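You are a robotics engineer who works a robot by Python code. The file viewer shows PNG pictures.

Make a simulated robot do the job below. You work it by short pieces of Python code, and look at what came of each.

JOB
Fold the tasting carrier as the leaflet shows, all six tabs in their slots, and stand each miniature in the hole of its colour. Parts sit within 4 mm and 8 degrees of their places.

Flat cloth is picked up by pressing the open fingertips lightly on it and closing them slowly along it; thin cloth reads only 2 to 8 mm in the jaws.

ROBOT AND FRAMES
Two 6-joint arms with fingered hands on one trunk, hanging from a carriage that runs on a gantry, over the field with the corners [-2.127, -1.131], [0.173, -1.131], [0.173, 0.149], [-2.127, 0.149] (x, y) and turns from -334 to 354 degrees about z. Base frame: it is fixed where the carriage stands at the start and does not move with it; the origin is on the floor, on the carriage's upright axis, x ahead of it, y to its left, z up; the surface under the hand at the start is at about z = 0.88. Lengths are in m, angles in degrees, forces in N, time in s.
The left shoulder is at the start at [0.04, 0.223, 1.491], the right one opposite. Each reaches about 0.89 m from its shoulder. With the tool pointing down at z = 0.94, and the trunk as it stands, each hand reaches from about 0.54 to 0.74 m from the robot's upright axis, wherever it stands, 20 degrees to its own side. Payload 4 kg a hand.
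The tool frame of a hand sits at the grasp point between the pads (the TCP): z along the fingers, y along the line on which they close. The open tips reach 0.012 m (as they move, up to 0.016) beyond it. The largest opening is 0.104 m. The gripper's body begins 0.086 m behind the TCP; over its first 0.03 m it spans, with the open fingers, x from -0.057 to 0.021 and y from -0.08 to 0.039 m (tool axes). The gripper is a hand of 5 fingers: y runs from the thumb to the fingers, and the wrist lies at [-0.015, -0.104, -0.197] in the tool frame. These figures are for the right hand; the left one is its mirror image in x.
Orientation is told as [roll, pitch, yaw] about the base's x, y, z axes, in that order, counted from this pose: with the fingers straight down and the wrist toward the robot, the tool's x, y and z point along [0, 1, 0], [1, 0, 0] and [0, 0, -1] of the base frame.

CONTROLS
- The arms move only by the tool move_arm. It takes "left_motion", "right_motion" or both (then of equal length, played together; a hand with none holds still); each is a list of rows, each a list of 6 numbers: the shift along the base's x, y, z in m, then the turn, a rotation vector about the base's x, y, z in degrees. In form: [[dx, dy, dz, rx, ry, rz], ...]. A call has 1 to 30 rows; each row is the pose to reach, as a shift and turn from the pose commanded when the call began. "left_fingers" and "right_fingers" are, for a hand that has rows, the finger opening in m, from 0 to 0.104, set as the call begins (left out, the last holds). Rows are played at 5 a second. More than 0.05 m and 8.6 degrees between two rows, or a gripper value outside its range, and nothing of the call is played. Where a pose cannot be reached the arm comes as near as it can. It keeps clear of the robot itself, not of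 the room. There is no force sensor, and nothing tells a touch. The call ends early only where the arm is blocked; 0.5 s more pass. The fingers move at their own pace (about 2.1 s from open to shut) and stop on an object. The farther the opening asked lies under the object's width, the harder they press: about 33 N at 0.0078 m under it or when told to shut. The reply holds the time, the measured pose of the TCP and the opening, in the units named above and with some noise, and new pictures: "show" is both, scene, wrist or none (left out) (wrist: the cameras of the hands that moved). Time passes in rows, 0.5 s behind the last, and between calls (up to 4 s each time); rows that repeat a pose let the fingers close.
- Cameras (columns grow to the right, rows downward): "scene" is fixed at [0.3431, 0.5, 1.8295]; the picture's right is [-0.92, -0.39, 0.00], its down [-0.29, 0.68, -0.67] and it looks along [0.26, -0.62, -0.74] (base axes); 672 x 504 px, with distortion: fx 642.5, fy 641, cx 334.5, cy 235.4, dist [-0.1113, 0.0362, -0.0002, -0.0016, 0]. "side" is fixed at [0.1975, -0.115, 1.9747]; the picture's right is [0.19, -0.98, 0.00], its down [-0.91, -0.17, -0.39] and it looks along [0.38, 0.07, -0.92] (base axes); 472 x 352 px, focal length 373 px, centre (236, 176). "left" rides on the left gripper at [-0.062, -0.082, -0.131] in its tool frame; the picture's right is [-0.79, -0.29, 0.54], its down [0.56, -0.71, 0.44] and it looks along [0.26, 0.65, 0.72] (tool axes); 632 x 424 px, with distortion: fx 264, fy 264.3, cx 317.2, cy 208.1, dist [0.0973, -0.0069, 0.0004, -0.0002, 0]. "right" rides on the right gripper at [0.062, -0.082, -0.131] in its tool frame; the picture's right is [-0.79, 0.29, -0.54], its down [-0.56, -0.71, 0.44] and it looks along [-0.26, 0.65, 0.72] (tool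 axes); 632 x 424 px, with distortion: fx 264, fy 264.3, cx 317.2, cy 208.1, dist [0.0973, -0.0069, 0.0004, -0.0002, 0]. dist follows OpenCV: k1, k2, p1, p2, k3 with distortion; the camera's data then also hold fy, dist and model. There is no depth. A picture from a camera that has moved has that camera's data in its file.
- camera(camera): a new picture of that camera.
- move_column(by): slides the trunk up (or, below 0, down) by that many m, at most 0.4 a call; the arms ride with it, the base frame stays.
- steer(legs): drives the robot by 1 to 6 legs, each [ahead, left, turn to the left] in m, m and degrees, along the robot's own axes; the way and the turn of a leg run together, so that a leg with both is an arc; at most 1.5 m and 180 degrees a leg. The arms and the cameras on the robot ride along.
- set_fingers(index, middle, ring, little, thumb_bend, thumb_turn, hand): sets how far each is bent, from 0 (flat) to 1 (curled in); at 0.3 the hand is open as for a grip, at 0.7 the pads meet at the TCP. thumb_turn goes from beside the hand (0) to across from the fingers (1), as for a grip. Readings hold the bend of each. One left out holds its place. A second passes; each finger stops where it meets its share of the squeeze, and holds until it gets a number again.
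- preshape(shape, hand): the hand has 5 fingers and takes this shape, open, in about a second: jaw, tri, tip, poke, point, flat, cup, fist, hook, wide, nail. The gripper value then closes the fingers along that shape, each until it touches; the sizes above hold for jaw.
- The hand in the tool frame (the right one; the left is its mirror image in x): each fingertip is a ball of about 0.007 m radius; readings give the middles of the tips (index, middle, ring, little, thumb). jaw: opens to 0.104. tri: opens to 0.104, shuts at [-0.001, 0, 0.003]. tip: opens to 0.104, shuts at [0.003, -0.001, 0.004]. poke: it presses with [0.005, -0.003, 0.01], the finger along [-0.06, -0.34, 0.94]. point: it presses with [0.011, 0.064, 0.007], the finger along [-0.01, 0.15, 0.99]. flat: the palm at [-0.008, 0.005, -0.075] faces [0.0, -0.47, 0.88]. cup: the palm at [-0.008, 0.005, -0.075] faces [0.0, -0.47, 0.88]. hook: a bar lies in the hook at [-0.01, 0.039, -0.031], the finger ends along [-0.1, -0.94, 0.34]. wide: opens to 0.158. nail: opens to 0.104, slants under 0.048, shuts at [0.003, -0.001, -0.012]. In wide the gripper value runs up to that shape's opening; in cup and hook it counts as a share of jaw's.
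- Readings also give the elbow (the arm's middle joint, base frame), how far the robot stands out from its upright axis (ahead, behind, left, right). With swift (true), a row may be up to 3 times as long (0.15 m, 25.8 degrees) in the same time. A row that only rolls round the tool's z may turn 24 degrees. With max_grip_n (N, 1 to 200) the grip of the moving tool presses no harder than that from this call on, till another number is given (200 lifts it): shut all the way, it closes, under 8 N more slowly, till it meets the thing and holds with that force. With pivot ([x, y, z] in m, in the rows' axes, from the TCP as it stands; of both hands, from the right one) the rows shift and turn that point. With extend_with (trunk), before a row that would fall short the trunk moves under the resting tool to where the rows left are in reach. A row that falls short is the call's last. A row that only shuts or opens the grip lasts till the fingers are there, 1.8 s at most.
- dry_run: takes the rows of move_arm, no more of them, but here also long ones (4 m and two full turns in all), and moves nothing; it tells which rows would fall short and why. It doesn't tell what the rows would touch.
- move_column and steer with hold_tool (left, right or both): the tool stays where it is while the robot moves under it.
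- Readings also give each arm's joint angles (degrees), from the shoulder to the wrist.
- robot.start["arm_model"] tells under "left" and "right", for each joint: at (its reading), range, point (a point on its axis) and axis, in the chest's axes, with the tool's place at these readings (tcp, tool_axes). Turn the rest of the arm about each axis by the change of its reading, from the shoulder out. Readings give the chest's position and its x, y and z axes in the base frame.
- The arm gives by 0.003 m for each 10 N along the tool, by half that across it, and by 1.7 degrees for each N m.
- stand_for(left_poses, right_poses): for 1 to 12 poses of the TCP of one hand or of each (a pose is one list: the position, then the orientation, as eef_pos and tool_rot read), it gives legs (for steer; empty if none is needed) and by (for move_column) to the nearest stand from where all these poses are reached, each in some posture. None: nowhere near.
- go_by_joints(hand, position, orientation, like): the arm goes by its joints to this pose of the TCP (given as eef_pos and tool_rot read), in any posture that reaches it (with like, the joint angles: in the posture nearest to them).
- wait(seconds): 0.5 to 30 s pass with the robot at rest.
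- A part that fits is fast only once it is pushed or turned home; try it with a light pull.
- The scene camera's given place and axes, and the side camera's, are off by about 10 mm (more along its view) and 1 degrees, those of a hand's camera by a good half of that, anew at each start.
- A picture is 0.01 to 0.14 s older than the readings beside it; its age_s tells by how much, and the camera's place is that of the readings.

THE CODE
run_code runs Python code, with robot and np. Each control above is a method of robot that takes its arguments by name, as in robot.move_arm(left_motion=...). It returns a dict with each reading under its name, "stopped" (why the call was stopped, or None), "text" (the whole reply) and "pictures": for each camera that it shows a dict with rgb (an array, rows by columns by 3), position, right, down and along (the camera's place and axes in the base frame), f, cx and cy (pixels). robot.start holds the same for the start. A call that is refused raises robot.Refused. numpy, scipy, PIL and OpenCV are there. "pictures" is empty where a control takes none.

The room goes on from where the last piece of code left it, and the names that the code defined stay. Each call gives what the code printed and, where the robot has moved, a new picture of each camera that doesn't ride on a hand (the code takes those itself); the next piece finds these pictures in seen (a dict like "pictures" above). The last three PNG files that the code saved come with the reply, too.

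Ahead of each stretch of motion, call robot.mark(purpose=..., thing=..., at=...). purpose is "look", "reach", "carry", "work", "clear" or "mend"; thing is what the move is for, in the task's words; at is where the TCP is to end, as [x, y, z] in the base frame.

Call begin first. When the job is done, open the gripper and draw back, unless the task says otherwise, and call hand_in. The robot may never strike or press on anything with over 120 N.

Request:
begin()

```text
The code runs in /workdir/runs/start0.
time: 0.0
left_eef_pos: [0.5931, 0.424, 1.1707]
left_tool_rot: [-0.1, 0.0, 0.0]
left_opening: 0.1037
left_shape: jaw
left_bend: [0.3, 0.3, 0.3, 0.3, 0.3, 0.98]
left_fingertips: [[-0.0108, 0.0576, 0.0021], [0.0106, 0.0592, 0.0033], [0.0311, 0.059, 0.0007], [0.0548, 0.0548, -0.018], [0.0, -0.0592, 0.0018]]
left_joint angles: [27.1, 26.1, 0.0, 94.5, 25.9, -84.1, 2.0]
left_elbow: [0.2095, 0.3751, 1.2307]
right_eef_pos: [0.4491, -0.4323, 1.181]
right_tool_rot: [0.0, 0.0, 0.0]
right_opening: 0.1035
right_shape: jaw
right_bend: [0.3, 0.3, 0.3, 0.3, 0.3, 0.98]
right_fingertips: [[0.0112, 0.0577, 0.0024], [-0.0102, 0.0584, 0.0044], [-0.0314, 0.0583, 0.0005], [-0.0551, 0.0544, -0.0176], [0.0004, -0.0586, 0.0022]]
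right_joint angles: [-13.3, 68.7, 0.0, 125.6, 43.1, -60.6, 38.5]
right_elbow: [0.0391, -0.5425, 1.3612]
trunk travel left (down, up): [-0.664, 0.136]
robot x, y, heading: [-0.0008, 0.0007, 0.0]
stands out: [0.668, 0.094, 0.487, 0.623]
chest position: [-0.0007, 0.0005, 1.4904]
chest axes: [[1.0, 0.0, 0.0], [0.0, 1.0, 0.0], [0.0, 0.0, 1.0]]
at 0 s; pictures: scene, side
```

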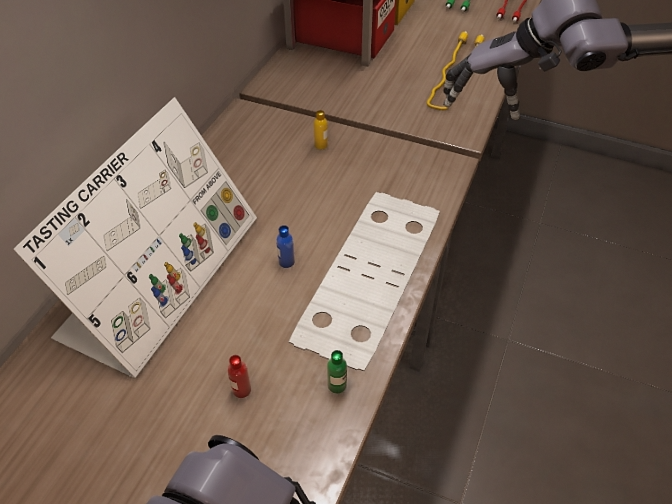

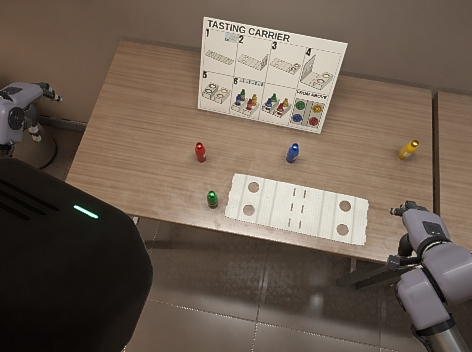

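```python
from PIL import Image
import cv2, json
print(robot.start.keys())
for k,v in robot.start['pictures'].items():
    print(k,{a:b for a,b in v.items() if a!='rgb'})
print(robot.start['arm_model'])
def save(name,rgb,box=None,s=1):
    im=Image.fromarray(np.asarray(rgb).astype(np.uint8))
    if box: im=im.crop(box)
    im=im.resize((int(im.width*s),int(im.height*s)),Image.LANCZOS)
    im.save(name)
P=robot.start['pictures']
save('a.png',P['scene']['rgb'],(0,80,280,390),4)
save('b.png',P['side']['rgb'],(185,5,360,145),7)
save('c.png',P['scene']['rgb'],(270,170,460,410),5)
```

```text
dict_keys(['stopped', 'text', 'time', 'left_eef_pos', 'left_tool_rot', 'left_opening', 'left_shape', 'left_bend', 'left_fingertips', 'left_joint angles', 'left_elbow', 'right_eef_pos', 'right_tool_rot', 'right_opening', 'right_shape', 'right_bend', 'right_fingertips', 'right_joint angles', 'right_elbow', 'trunk travel left (down, up)', 'robot x, y, heading', 'stands out', 'chest position', 'chest axes', 'pictures', 'arm_model'])
scene {'position': array([0.3431, 0.5   , 1.8295]), 'right': array([-0.9211, -0.3893,  0.    ]), 'down': array([-0.2876,  0.6803, -0.6741]), 'along': array([ 0.2625, -0.6209, -0.7386]), 'f': 642.5, 'cx': 334.5, 'cy': 235.4, 'fy': 641.0, 'dist': array([-0.1113,  0.0362, -0.0002, -0.0016,  0.    ]), 'model': 'radial', 'age_s': 0.099}
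right {'position': array([ 0.3679, -0.3712,  1.312 ]), 'right': array([ 0.2885, -0.7892,  0.5421]), 'down': array([-0.7061, -0.5578, -0.4362]), 'along': array([ 0.6467, -0.257 , -0.7183]), 'f': 264.0, 'cx': 317.2, 'cy': 208.1, 'fy': 264.3, 'dist': array([ 0.0973, -0.0069,  0.0004, -0.0002,  0.    ]), 'model': 'radial', 'age_s': 0.107}
left {'position': array([0.5107, 0.3633, 1.3009]), 'right': array([-0.2873, -0.789 , -0.5431]), 'down': array([-0.7058,  0.5577, -0.4367]), 'along': array([ 0.6475,  0.2579, -0.7171]), 'f': 264.0, 'cx': 317.2, 'cy': 208.1, 'fy': 264.3, 'dist': array([ 0.0973, -0.0069,  0.0004, -0.0002,  0.    ]), 'model': 'radial', 'age_s': 0.095}
side {'position': array([ 0.1975, -0.115 ,  1.9747]), 'right': array([ 0.1865, -0.9824,  0.    ]), 'down': array([-0.906 , -0.172 , -0.3867]), 'along': array([ 0.3799,  0.0721, -0.9222]), 'f': 373.4, 'cx': 236.0, 'cy': 176.0, 'age_s': 0.106}
{'left': {'at': [27.1, 26.13, 0.0, 94.5, 25.85, -84.15, 1.99], 'range': [[-66.0, 170.0], [-23.0, 147.0], [0.0, 0.0], [2.0, 144.0], [-164.0, 164.0], [-115.0, 115.0], [-172.0, 172.0]], 'point': [[0.04, 0.1524, 0.0], [0.04, 0.223, 0.0], [0.0822, 0.2685, -0.0825], [0.2077, 0.3745, -0.2612], [0.3067, 0.3844, -0.2332], [0.4881, 0.4397, -0.1233], [0.5212, 0.4397, -0.1672]], 'axis': [[0.0, -1.0, 0.0], [0.8902, 0.0, 0.4556], [0.0, 0.0, 0.0], [0.2006, -0.8978, -0.392], [-0.8553, 0.0346, -0.5169], [-0.0277, -0.9994, -0.0209], [-0.6018, 0.0, 0.7986]], 'slides': [False, False, False, False, False, False, False], 'tcp': [0.5925, 0.4247, -0.3205], 'tool_axes': [[0.0, 1.0, 0.0], [1.0, 0.0, 0.0], [0.0, 0.0, -1.0]]}, 'right': {'at': [-13.34, 68.73, 0.0, 125.6, 43.08, -60.57, 38.51], 'range': [[-66.0, 170.0], [-23.0, 147.0], [0.0, 0.0], [2.0, 144.0], [-164.0, 164.0], [-115.0, 115.0], [-172.0, 172.0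]], 'point': [[0.04, -0.1523, 0.0], [0.04, -0.223, 0.0], [0.0314, -0.3192, -0.0364], [0.0407, -0.5437, -0.1284], [0.1388, -0.513, -0.1394], [0.3463, -0.448, -0.1122], [0.3794, -0.448, -0.1561]], 'axis': [[0.0, -1.0, 0.0], [-0.973, 0.0, 0.2307], [0.0, 0.0, 0.0], [0.215, -0.3627, 0.9067], [0.8398, 0.5425, 0.0179], [0.4975, -0.7824, 0.3746], [0.6018, 0.0003, -0.7986]], 'slides': [False, False, False, False, False, False, False], 'tcp': [0.4507, -0.4329, -0.3095], 'tool_axes': [[-0.0003, 1.0, 0.0001], [1.0, 0.0003, 0.0], [0.0, 0.0001, -1.0]]}}
at 0 s; pictures: a.png, b.png, c.png
```

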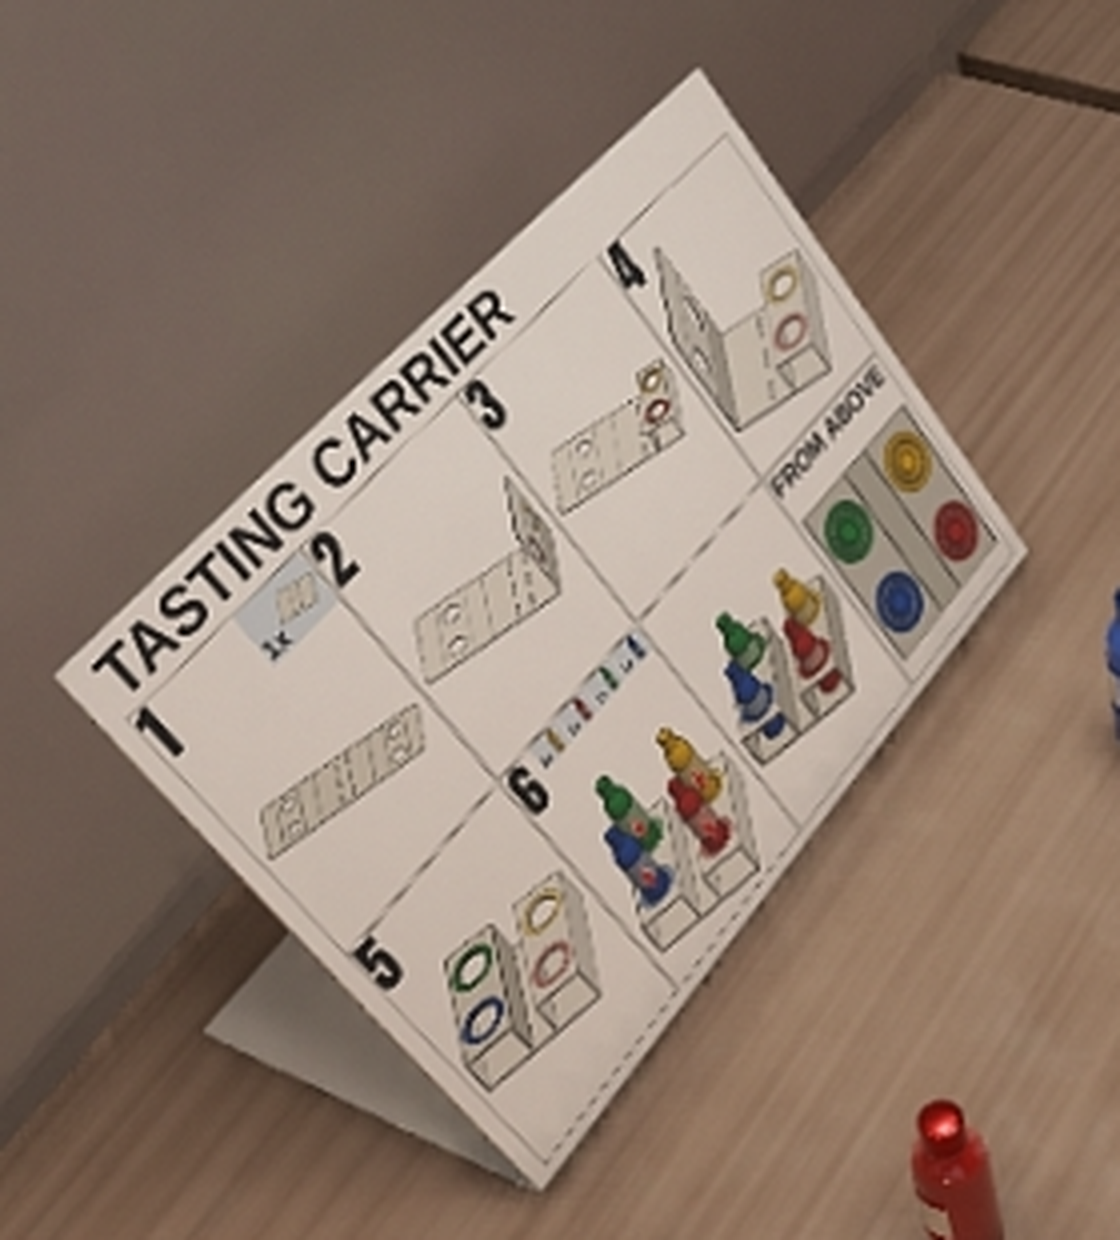

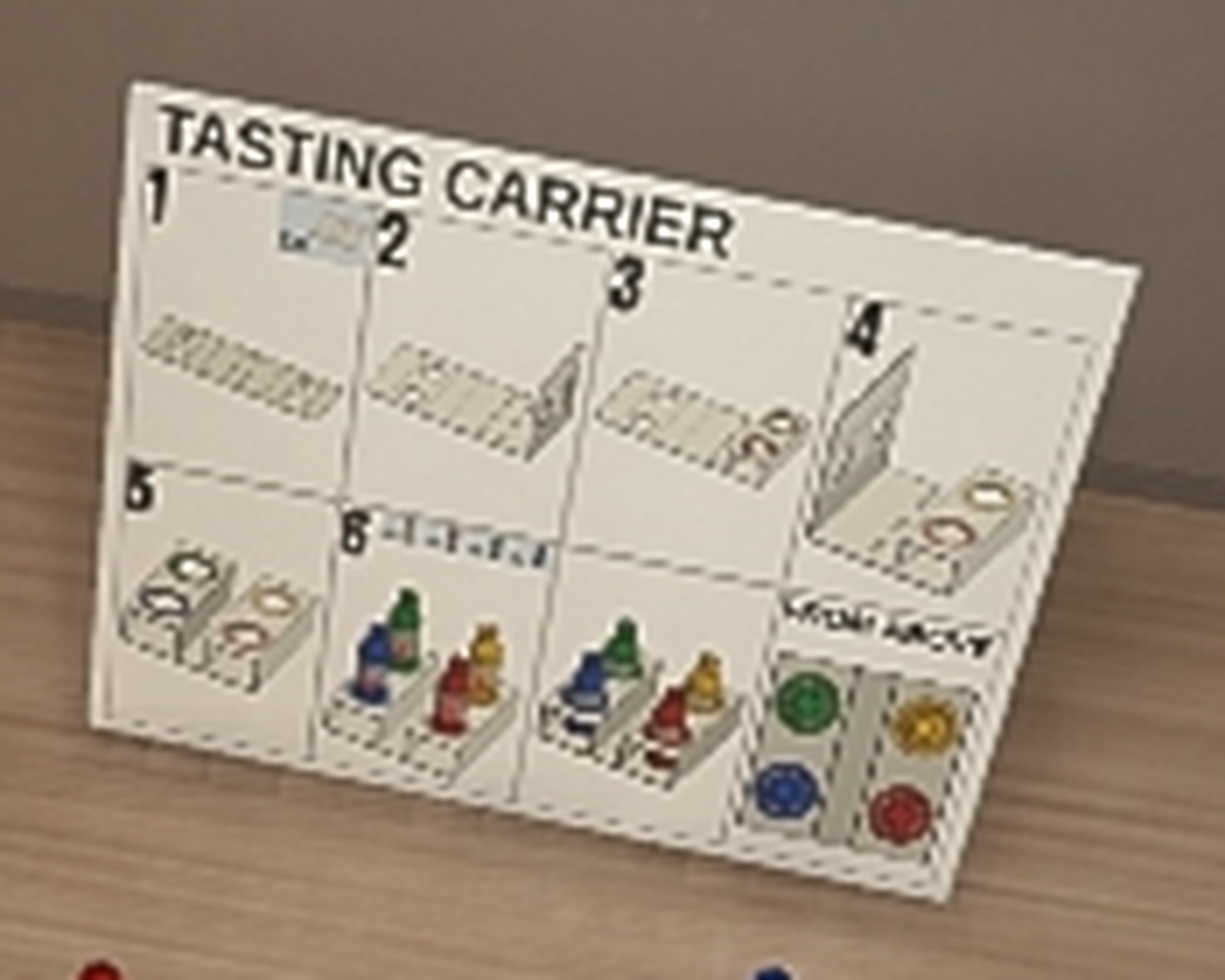

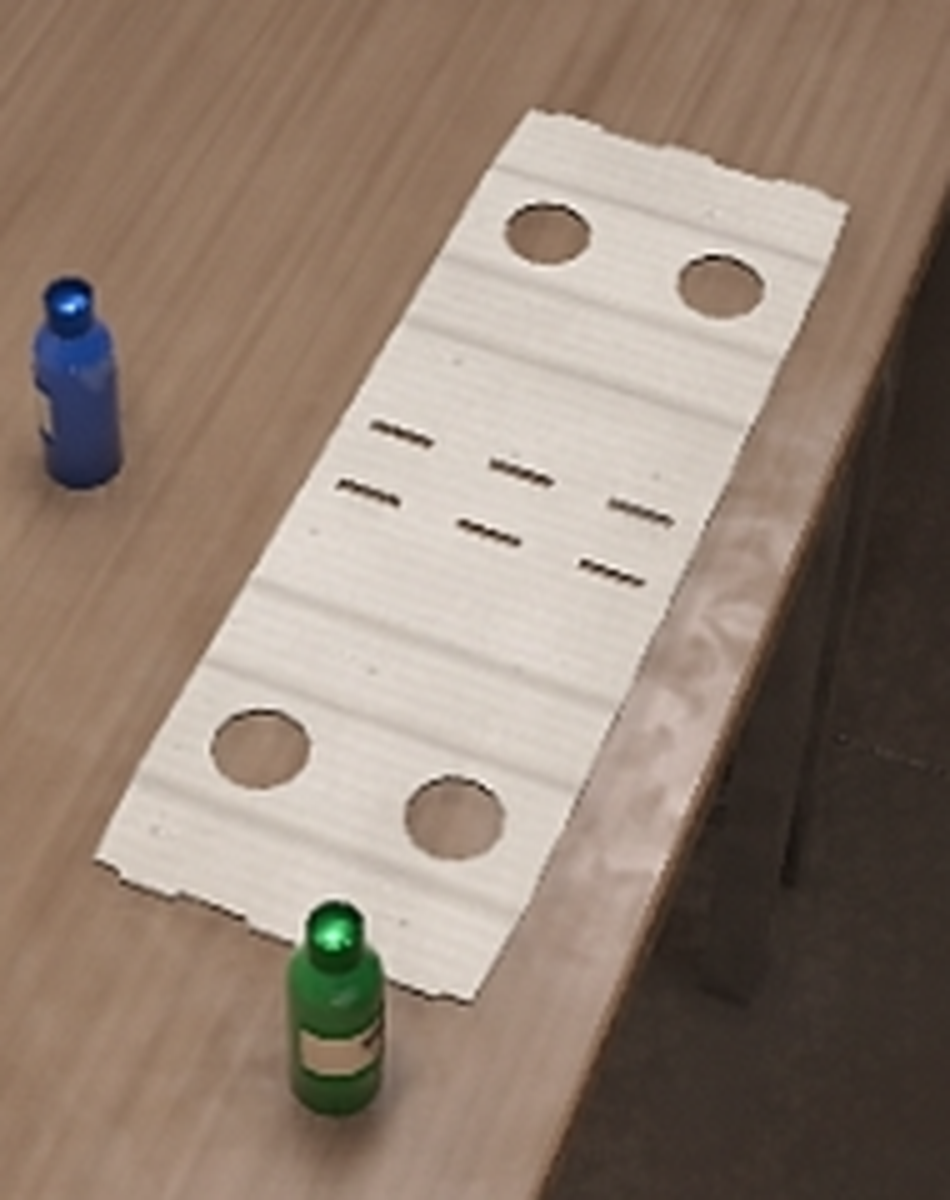

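```python
def avg(cam,n=8):
    ims=[];p=None
    for i in range(n):
        r=robot.camera(camera=cam); p=r['pictures'][cam]; ims.append(p['rgb'].astype(float))
    q=dict(p); q['rgb']=np.mean(ims,0); return q
def Kd(c):
    K=np.array([[c['f'],0,c['cx']],[0,c.get('fy',c['f']),c['cy']],[0,0,1.]])
    d=np.array(c.get('dist',[0,0,0,0,0]),float)
    return K,d
def Rc(c):
    R=np.array([c['right'],c['down'],c['along']],float)
    u,s,vt=np.linalg.svd(R); return u@vt
def proj(c,X):
    X=np.asarray(X,float).reshape(-1,3)
    K,d=Kd(c); Xc=(X-c['position'])@Rc(c).T
    x=Xc[:,0]/Xc[:,2]; y=Xc[:,1]/Xc[:,2]; r2=x*x+y*y
    k=1+d[0]*r2+d[1]*r2**2+d[4]*r2**3
    xd=x*k+2*d[2]*x*y+d[3]*(r2+2*x*x); yd=y*k+d[2]*(r2+2*y*y)+2*d[3]*x*y
    return np.stack([K[0,0]*xd+K[0,2],K[1,1]*yd+K[1,2]],1)
def ray(c,uv):
    K,d=Kd(c); uv=np.asarray(uv,float).reshape(-1,1,2)
    n=cv2.undistortPointsIter(uv,K,d,None,None,(cv2.TERM_CRITERIA_COUNT|cv2.TERM_CRITERIA_EPS,50,1e-9)).reshape(-1,2)
    v=np.c_[n,np.ones(len(n))]@Rc(c); return v/np.linalg.norm(v,axis=1,keepdims=True)
def onz(c,uv,z):
    v=ray(c,uv); t=(z-c['position'][2])/v[:,2]; return c['position']+v*t[:,None]
def tri(obs):
    A=np.zeros((3,3));b=np.zeros(3)
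    for c,uv in obs:
        v=ray(c,uv)[0]; M=np.eye(3)-np.outer(v,v); A+=M; b+=M@c['position']
    X=np.linalg.solve(A,b)
    return X,[np.linalg.norm((np.eye(3)-np.outer(ray(c,uv)[0],ray(c,uv)[0]))@(X-c['position'])) for c,uv in obs]
def rect(c,x0,x1,y0,y1,z,ppm=2000,grid=0.02):
    # picture: up = +x, left = +y
    H=int((x1-x0)*ppm);W=int((y1-y0)*ppm)
    xs=x1-(np.arange(H)+.5)/ppm; ys=y1-(np.arange(W)+.5)/ppm
    XX,YY=np.meshgrid(xs,ys,indexing='ij')
    uv=proj(c,np.c_[XX.ravel(),YY.ravel(),np.full(XX.size,z)]).astype(np.float32)
    im=cv2.remap(np.asarray(c['rgb'],np.float32),uv[:,0].reshape(H,W),uv[:,1].reshape(H,W),cv2.INTER_CUBIC)
    im=np.clip(im,0,255).astype(np.uint8).copy()
    if grid:
        for x in np.arange(np.ceil(x0/grid)*grid,x1,grid):
            r=int((x1-x)*ppm); cv2.line(im,(0,r),(12,r),(0,255,255),1); cv2.putText(im,'%.2f'%x,(14,r+4),0,.4,(0,255,255),1)
        for y in np.arange(np.ceil(y0/grid)*grid,y1,grid):
            cc=int((y1-y)*ppm); cv2.line(im,(cc,0),(cc,12),(0,255,255),1); cv2.putText(im,'%.2f'%y,(cc-16,24),0,.35,(0,255,255),1)
    return im
S0=avg('scene',12); D0=avg('side',12); L0=avg('left',6); R0=avg('right',6)
save('a.png',np.vstack([rect(S0,0.38,0.68,-0.42,0.18,0.88),rect(D0,0.38,0.68,-0.42,0.18,0.88)]))
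save('b.png',L0['rgb'],None,2); save('c.png',R0['rgb'],None,2)
```

```text
at 0 s; pictures: a.png, b.png, c.png
```

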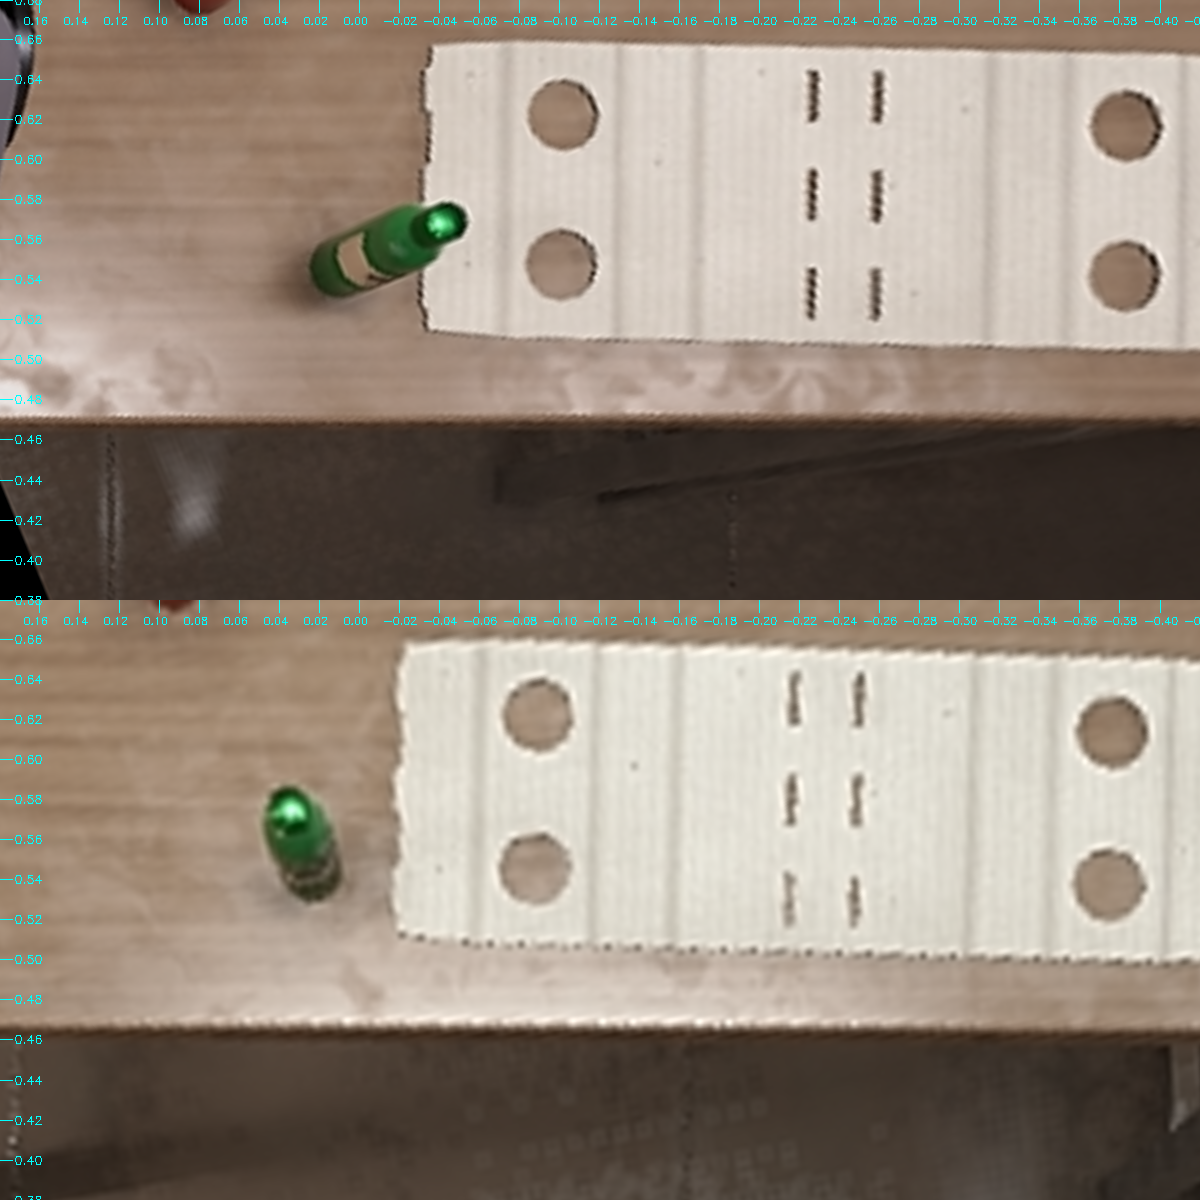

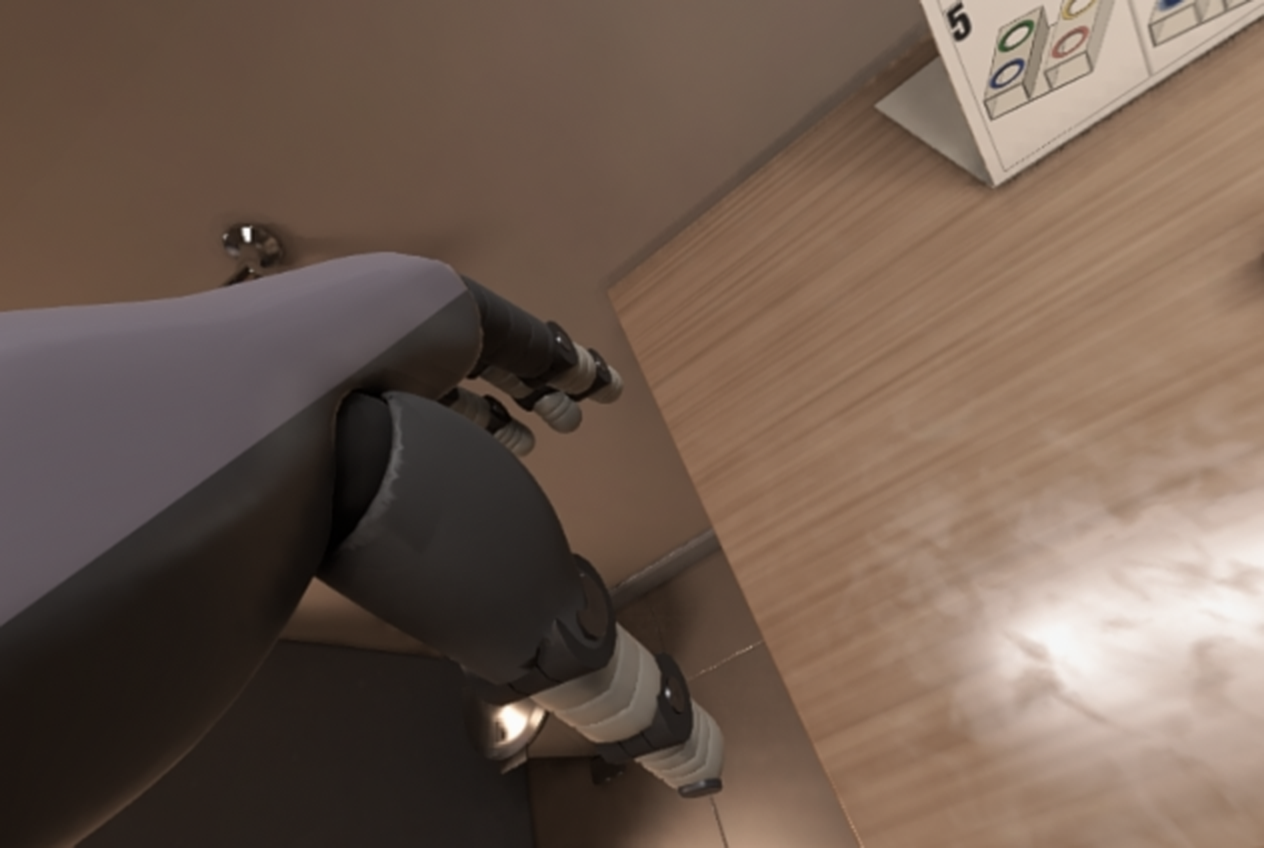

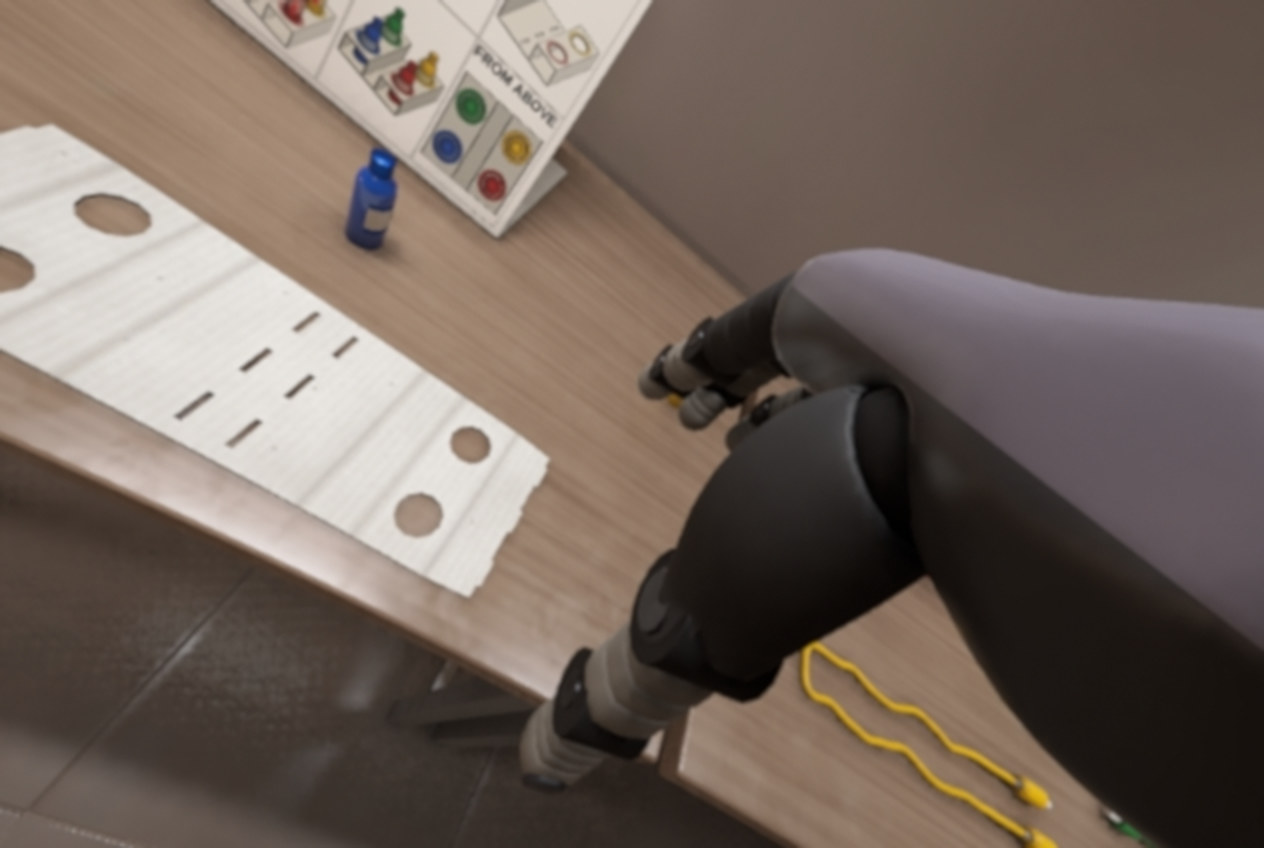

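```python
save('a.png',np.vstack([rect(c,0.46,0.68,-0.48,0.04,0.88,2500) for c in (S0,D0,R0)]))
# leaflet rectification
src=np.float32([[55/4,80+676/4],[698/4,80+68/4],[1028/4,80+552/4],[543/4,80+1190/4]])-0.5
dst=np.float32([[0,0],[1500,0],[1500,1000],[0,1000]])
M=cv2.getPerspectiveTransform(src,dst)
save('b.png',np.clip(cv2.warpPerspective(S0['rgb'].astype(np.float32),M,(1500,1000),flags=cv2.INTER_LANCZOS4),0,255))
save('c.png',L0['rgb'],(460,0,632,100),7)
```

```text
at 0 s; pictures: a.png, b.png, c.png
```

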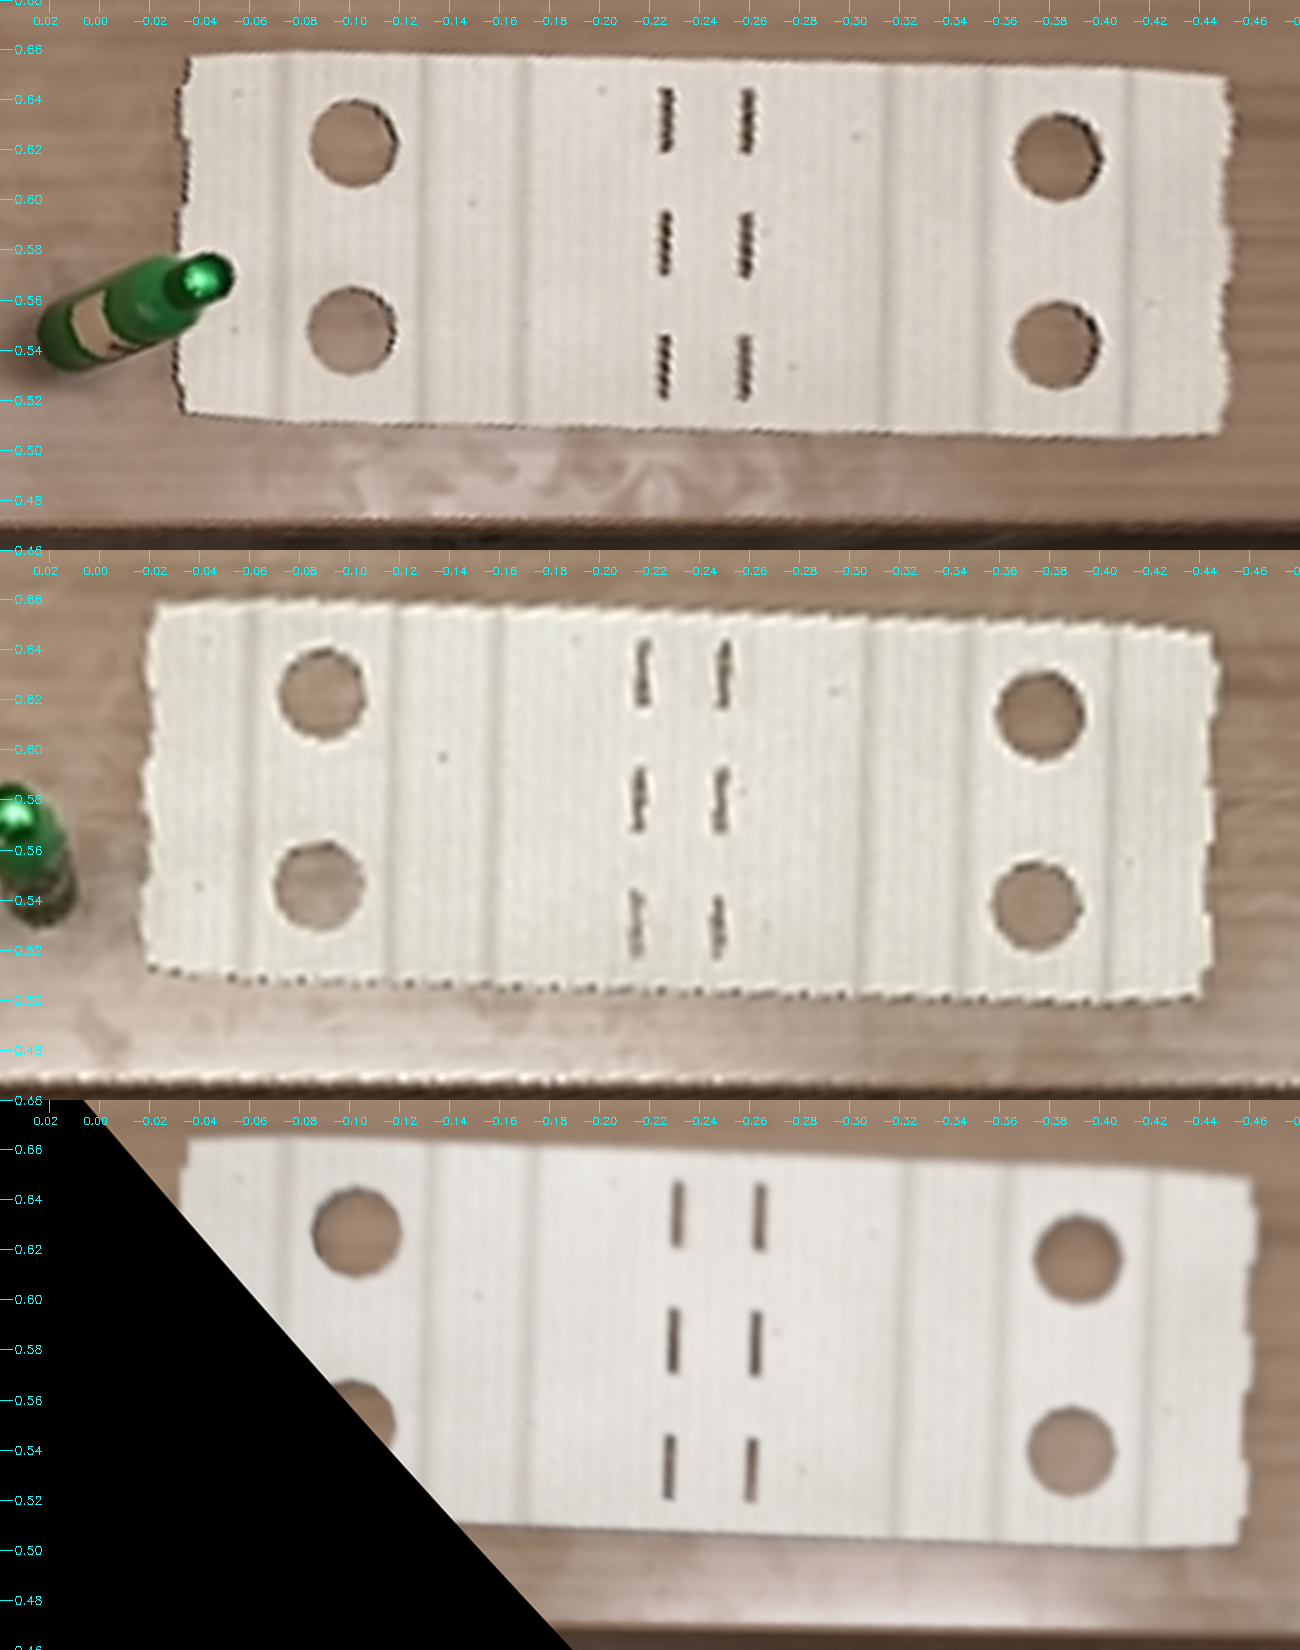

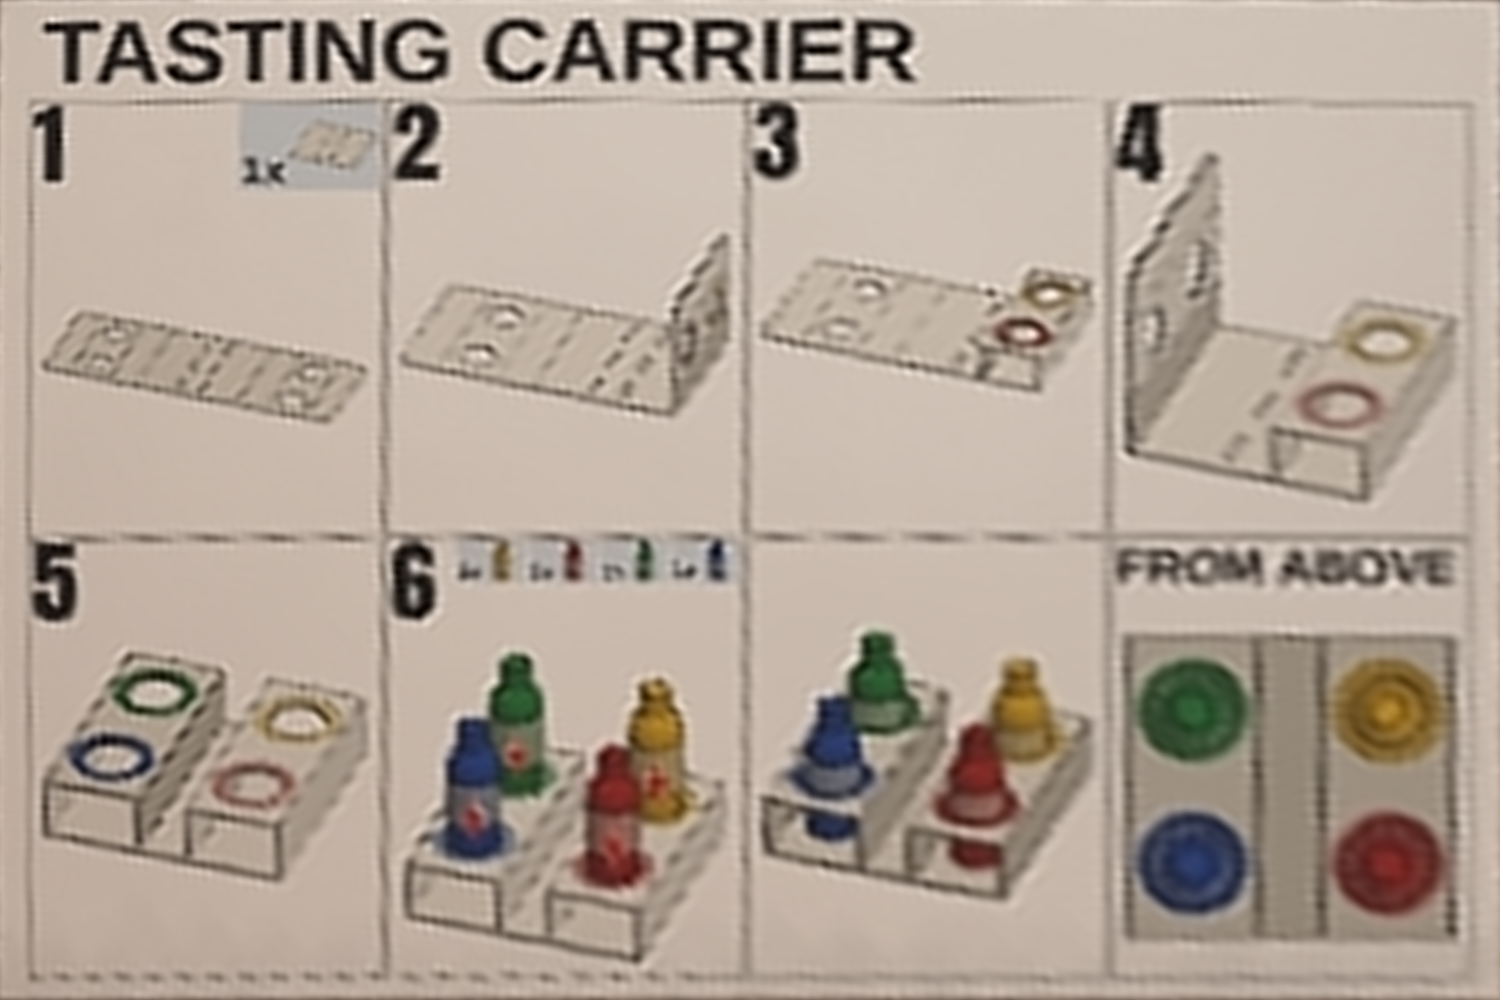

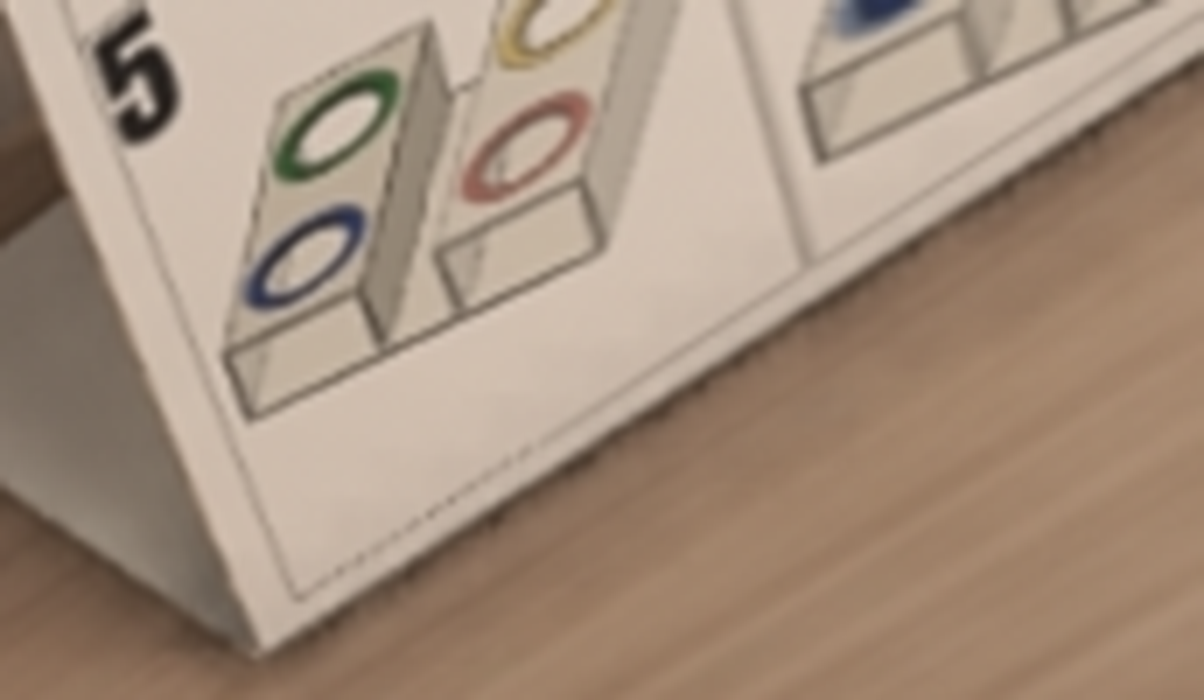

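```python
from scipy.spatial.transform import Rotation as Rot, Slerp
from scipy.optimize import least_squares
AM=robot.start['arm_model']
R0T=np.array([[0,1,0],[1,0,0],[0,0,-1.]]).T   # columns = tool axes at rpy 0
def rpy2R(rpy): return Rot.from_euler('xyz',rpy,degrees=True).as_matrix()@R0T
def R2rpy(R): return Rot.from_matrix(R@R0T.T).as_euler('xyz',degrees=True)
def rv(v): return Rot.from_rotvec(np.radians(v)).as_matrix()
def _rod(a,t):
    K=np.array([[0,-a[2],a[1]],[a[2],0,-a[0]],[-a[1],a[0],0]]); return np.eye(3)+np.sin(t)*K+(1-np.cos(t))*K@K
IDX=[0,1,3,4,5,6]
MD={}
for h in AM:
    m=AM[h]; ax=np.array(m['axis'],float)
    for i in IDX: ax[i]/=np.linalg.norm(ax[i])
    u,s,vt=np.linalg.svd(np.array(m['tool_axes'],float).T)
    MD[h]=dict(at=np.array(m['at']),ax=ax,pt=np.array(m['point']),tcp=np.array(m['tcp']),R=u@vt,rng=np.array(m['range']))
def fk(h,q,full=False):
    m=MD[h];R=np.eye(3);t=np.zeros(3);P=[];A=[]
    for i in IDX:
        P.append(R@m['pt'][i]+t);A.append(R@m['ax'][i])
        Ri=_rod(m['ax'][i],np.radians(q[i]-m['at'][i])); t=t+R@(m['pt'][i]-Ri@m['pt'][i]); R=R@Ri
    p=R@m['tcp']+t
    if full: return p,R@m['R'],np.array(P),np.array(A)
    return p,R@m['R']
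def ik(h,p,R,q0,it=60,lim=True):
    q=np.array(q0,float);m=MD[h]
    for k in range(it):
        pp,RR,P_,A=fk(h,q,True)
        e=np.r_[p-pp,0.3*Rot.from_matrix(R@RR.T).as_rotvec()]
        if np.linalg.norm(e)<1e-5: break
        J=np.vstack([np.cross(A,pp-P_).T,0.3*A.T])
        dq=np.linalg.solve(J.T@J+1e-5*np.eye(6),J.T@e)
        n=np.abs(dq).max()
        if n>0.3: dq*=0.3/n
        q[IDX]+=np.degrees(dq)
        if lim: q=np.clip(q,m['rng'][:,0],m['rng'][:,1])
    return q,np.linalg.norm(e)
def margin(h,q):
    r=MD[h]['rng']; return np.minimum(q-r[:,0],r[:,1]-q)[IDX]
def allik(h,p,R,n=30,seed=0):
    rs=np.random.RandomState(seed);out=[];r=MD[h]['rng']
    for k in range(n):
        q,e=ik(h,p,R,rs.uniform(r[:,0],r[:,1])*0.8)
        if e<1e-3 and not any(np.abs(q-o).max()<2 for o in out): out.append(q)
    return out
np.set_printoptions(precision=4,suppress=True,linewidth=160)
# wing model, right wing: outward = -y
def wing(a,b,c,s=0.019):
    a,b,c=np.radians([a,b,c])
    z=0.040*np.exp(1j*a)+0.057*np.exp(1j*(a+b))+s*np.exp(1j*(a+b+c))
    return z.real,z.imag
def rpose(a,b,c,yA=-0.315):
    u,z=wing(a,b,c)
    Rs=np.array([[0,-1,0],[0,0,-1],[1,0,0.]]).T
    return np.array([0.455,yA-u,0.882+z]),rv([-(a+b+c),0,0])@Rs
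for ch in ([-0.15,-0.24,1.3],[-0.2,-0.24,1.2],[-0.1,-0.24,1.2]):
    ch=np.array(ch)
    p,R=rpose(0,0,0)
    for q in allik('right',p-ch,R):
        print('chest',ch,'start',q.round(0))
        for th in range(3,91,3):
            p,R=rpose(th,th,th); q,e=ik('right',p-ch,R,q,lim=False)
            if th%15==0: print('   ',th*3,q.round(0),round(e,4))
```

```text
at 0 s; pictures: none, as the robot has not moved
```

```python
st=robot.start
for h in ('left','right'):
    p,R=fk(h,st[h+'_joint angles']); print(p+st['chest position'],st[h+'_eef_pos'],R2rpy(R))
p,R=rpose(0,0,0); print(p,R,R2rpy(R),np.linalg.det(R))
for ch in ([-0.15,-0.24,1.3],[-0.2,-0.24,1.2],[-0.1,-0.24,1.2],[-0.2,-0.24,1.05],[-0.3,-0.24,1.1]):
    ch=np.array(ch)
    for th in (0,15,30,45,60,75,90):
        p,R=rpose(th,th,th)
        print(ch,th*3,[q.round(0).tolist() for q in allik('right',p-ch,R,12)])
```

```text
[0.592  0.4247 1.1699] [0.5931, 0.424, 1.1707] [-0.0769 -0.0483 -0.0325]
[ 0.4501 -0.4323  1.181 ] [0.4491, -0.4323, 1.181] [ 0.0308 -0.0057  0.0074]
solution.py:74: UserWarning: Gimbal lock detected. Setting third angle to zero since it is not possible to uniquely determine all angles.
[ 0.455 -0.431  0.882] [[ 0.  0.  1.]
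 [-1.  0.  0.]
 [ 0. -1.  0.]] [180.  90.   0.] 1.0
[-0.15 -0.24  1.3 ] 0 []
[-0.15 -0.24  1.3 ] 45 [[4.0, -15.0, 0.0, 103.0, 134.0, 48.0, -19.0]]
[-0.15 -0.24  1.3 ] 90 [[6.0, -22.0, 0.0, 71.0, -124.0, -45.0, -163.0]]
[-0.15 -0.24  1.3 ] 135 [[9.0, -17.0, 0.0, 62.0, -157.0, -55.0, -172.0]]
[-0.15 -0.24  1.3 ] 180 []
[-0.15 -0.24  1.3 ] 225 [[8.0, -19.0, 0.0, 60.0, -42.0, 48.0, -28.0]]
[-0.15 -0.24  1.3 ] 270 [[4.0, -18.0, 0.0, 93.0, 64.0, -38.0, -170.0], [5.0, -15.0, 0.0, 69.0, -82.0, 35.0, -27.0]]
[-0.2  -0.24  1.2 ] 0 []
[-0.2  -0.24  1.2 ] 45 [[16.0, -15.0, 0.0, 105.0, 139.0, 60.0, -28.0]]
[-0.2  -0.24  1.2 ] 90 []
[-0.2  -0.24  1.2 ] 135 []
[-0.2  -0.24  1.2 ] 180 []
[-0.2  -0.24  1.2 ] 225 [[14.0, -20.0, 0.0, 70.0, -53.0, 37.0, -14.0], [12.0, -14.0, 0.0, 93.0, 102.0, -29.0, -158.0]]
[-0.2  -0.24  1.2 ] 270 [[14.0, -13.0, 0.0, 76.0, -103.0, 34.0, 1.0], [13.0, -22.0, 0.0, 98.0, 45.0, -44.0, -151.0]]
[-0.1  -0.24  1.2 ] 0 []
[-0.1  -0.24  1.2 ] 45 [[-2.0, -23.0, 0.0, 125.0, 139.0, 56.0, -37.0]]
[-0.1  -0.24  1.2 ] 90 []
[-0.1  -0.24  1.2 ] 135 []
[-0.1  -0.24  1.2 ] 180 []
[-0.1  -0.24  1.2 ] 225 [[-6.0, -22.0, 0.0, 112.0, 91.0, -36.0, -152.0]]
[-0.1  -0.24  1.2 ] 270 [[-3.0, -17.0, 0.0, 97.0, -110.0, 39.0, 5.0]]
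[-0.2  -0.24  1.05] 0 []
[-0.2  -0.24  1.05] 45 [[29.0, -18.0, 0.0, 115.0, 139.0, 79.0, -42.0]]
[-0.2  -0.24  1.05] 90 []
[-0.2  -0.24  1.05] 135 []
[-0.2  -0.24  1.05] 180 []
[-0.2  -0.24  1.05] 225 [[18.0, -21.0, 0.0, 88.0, -88.0, 27.0, 25.0]]
[-0.2  -0.24  1.05] 270 [[22.0, -11.0, 0.0, 96.0, -133.0, 46.0, 41.0]]
[-0.3  -0.24  1.1 ] 0 []
[-0.3  -0.24  1.1 ] 45 [[39.0, -11.0, 0.0, 88.0, 141.0, 68.0, -27.0], [41.0, -22.0, 0.0, 69.0, -57.0, -58.0, 169.0]]
[-0.3  -0.24  1.1 ] 90 [[37.0, -22.0, 0.0, 84.0, 101.0, 49.0, -44.0], [39.0, -22.0, 0.0, 59.0, -99.0, -49.0, 167.0]]
[-0.3  -0.24  1.1 ] 135 [[37.0, -17.0, 0.0, 55.0, -138.0, -42.0, 166.0]]
[-0.3  -0.24  1.1 ] 180 []
[-0.3  -0.24  1.1 ] 225 [[34.0, -18.0, 0.0, 58.0, -53.0, 28.0, -9.0], [31.0, -15.0, 0.0, 82.0, 85.0, -24.0, -139.0]]
[-0.3  -0.24  1.1 ] 270 [[35.0, -10.0, 0.0, 63.0, -112.0, 34.0, 16.0], [34.0, -19.0, 0.0, 83.0, 38.0, -43.0, -137.0]]
at 0 s; pictures: none, as the robot has not moved
```

```python
import time,warnings
warnings.filterwarnings('ignore')
def brod(a,t):
    K=np.array([[0,-a[2],a[1]],[a[2],0,-a[0]],[-a[1],a[0],0]])
    return np.eye(3)+np.sin(t)[:,None,None]*K+(1-np.cos(t))[:,None,None]*(K@K)
def bfk(h,Q):
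    m=MD[h];N=len(Q);R=np.tile(np.eye(3),(N,1,1));t=np.zeros((N,3));P=[];A=[]
    for i in IDX:
        P.append(R@m['pt'][i]+t);A.append(R@m['ax'][i])
        Ri=brod(m['ax'][i],np.radians(Q[:,i]-m['at'][i])); t=t+np.einsum('nij,nj->ni',R,m['pt'][i]-Ri@m['pt'][i]); R=R@Ri
    return R@m['tcp']+t,R@m['R'],np.stack(P,1),np.stack(A,1)
def bik(h,p,R,Q,it=10,lim=False,lam=1e-4):
    Q=Q.copy();m=MD[h]
    for k in range(it+1):
        pp,RR,P_,A=bfk(h,Q)
        e=np.c_[p-pp,0.3*Rot.from_matrix(R@RR.transpose(0,2,1)).as_rotvec()]
        if k==it: break
        Jt=np.concatenate([np.cross(A,pp[:,None]-P_),0.3*A],2)
        dq=np.linalg.solve(Jt@Jt.transpose(0,2,1)+lam*np.eye(6),(Jt@e[:,:,None]))[:,:,0]
        n=np.abs(dq).max(1,keepdims=True); dq*=np.minimum(1,0.4/np.maximum(n,1e-9))
        Q[:,IDX]+=np.degrees(dq)
        if lim: Q=np.clip(Q,m['rng'][:,0],m['rng'][:,1])
    return Q,np.linalg.norm(e,axis=1)
def bmargin(h,Q):
    r=MD[h]['rng']; return np.minimum(Q-r[:,0],r[:,1]-Q)[:,IDX].min(1)
def tochest(ST,p,R):
    Rz=brod([0,0,1.],np.radians(-ST[:,3]))
    return np.einsum('nij,nj->ni',Rz,p-ST[:,:3]),Rz@R
def scan(h,path,stands,nseed=8,seed=0):
    rs=np.random.RandomState(seed);r=MD[h]['rng']
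    ST=np.repeat(stands,nseed,0); sid=np.repeat(np.arange(len(stands)),nseed)
    Q=rs.uniform(r[:,0],r[:,1],(len(ST),7))*0.85
    Q[:,0]=rs.uniform(-20,60,len(ST));Q[:,1]=rs.uniform(0,70,len(ST));Q[:,3]=90
    Q,e=bik(h,*tochest(ST,*path[0]),Q,25,True)
    ok=e<1e-3; ST,sid,Q=ST[ok],sid[ok],Q[ok]
    mg=bmargin(h,Q); step=np.zeros(len(Q)); Q0=Q.copy()
    for p,R in path[1:]:
        if len(Q)==0: break
        Qn,e=bik(h,*tochest(ST,p,R),Q,4,False,1e-5)
        mg=np.minimum(mg,bmargin(h,Qn)); step=np.maximum(step,np.abs(Qn-Q).max(1)); Q=Qn
        ok=(e<1e-3)&(mg>0); ST,sid,Q,mg,step,Q0=ST[ok],sid[ok],Q[ok],mg[ok],step[ok],Q0[ok]
    return ST,sid,Q0,Q,mg,step
import itertools
stands=np.array(list(itertools.product([-0.35,-0.25,-0.15,-0.05],[-0.3,-0.2,-0.1,0,0.1],[1.0,1.1,1.2,1.3,1.4],[-45,-30,-15,0,15,30])),float)
path=[rpose(t,t,t) for t in np.arange(0,91,2)]
t0=time.time(); res=scan('right',path,stands); print(time.time()-t0)
def show(res,n=30):
    ST,sid,Q0,Q,mg,step=res; done=set(); print(len(set(sid)),'stands')
    for i in np.argsort(-mg):
        if sid[i] in done: continue
        done.add(sid[i]); print(ST[i],Q0[i][IDX].round(0),Q[i][IDX].round(0),'mg',mg[i].round(0),'step',step[i].round(0))
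        if len(done)>=n: break
show(res,50)
```

```text
1.917876958847046
10 stands
[-0.05 -0.1   1.4  30.  ] [-46.  50. 107. 149.  37.  98.] [-32.  15.  88.   2.  35. -79.] mg 12.0 step 7.0
[-0.05  0.    1.4  30.  ] [-54.  59. 100. 135.  33. 125.] [-38.  27.  83.  13.  45. -79.] mg 11.0 step 9.0
[-0.15  0.1   1.4  30.  ] [-39.  59.  73. 116.  11. 143.] [-21.  36.  52.   8.  59. -60.] mg 11.0 step 18.0
[-0.05 -0.2   1.4  30.  ] [-36.  35. 111. 155.  42.  75.] [-25.   2.  87. -13.  29. -77.] mg 9.0 step 6.0
[-0.05  0.1   1.4  15.  ] [-32.  59.  80. 157.   4.  90.] [-20.  30.  63. -11.  56. -55.] mg 6.0 step 7.0
[-0.05  0.1   1.4  30.  ] [-58.  60.  87. 110.  27. 153.] [-40.  35.  70.  18.  59. -72.] mg 5.0 step 12.0
[-0.05 -0.3   1.4  30.  ] [-27.  17. 111. 153.  45.  57.] [-18. -11.  82. -23.  27. -79.] mg 4.0 step 7.0
[-0.15  0.    1.4  30.  ] [-37.  59.  85. 153.  19. 105.] [-22.  29.  69.   7.  44. -68.] mg 4.0 step 8.0
[-0.15 -0.3   1.4  30.  ] [-13.  23.  98. 163.  43.  52.] [ -4.  -3.  71. -18.  24. -77.] mg 1.0 step 6.0
[-0.05 -0.1   1.3  30.  ] [-65.  87. 126. 153.  63. 129.] [ -44.   27.  119.   39.   19. -109.] mg 1.0 step 14.0
at 0 s; pictures: none, as the robot has not moved
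```

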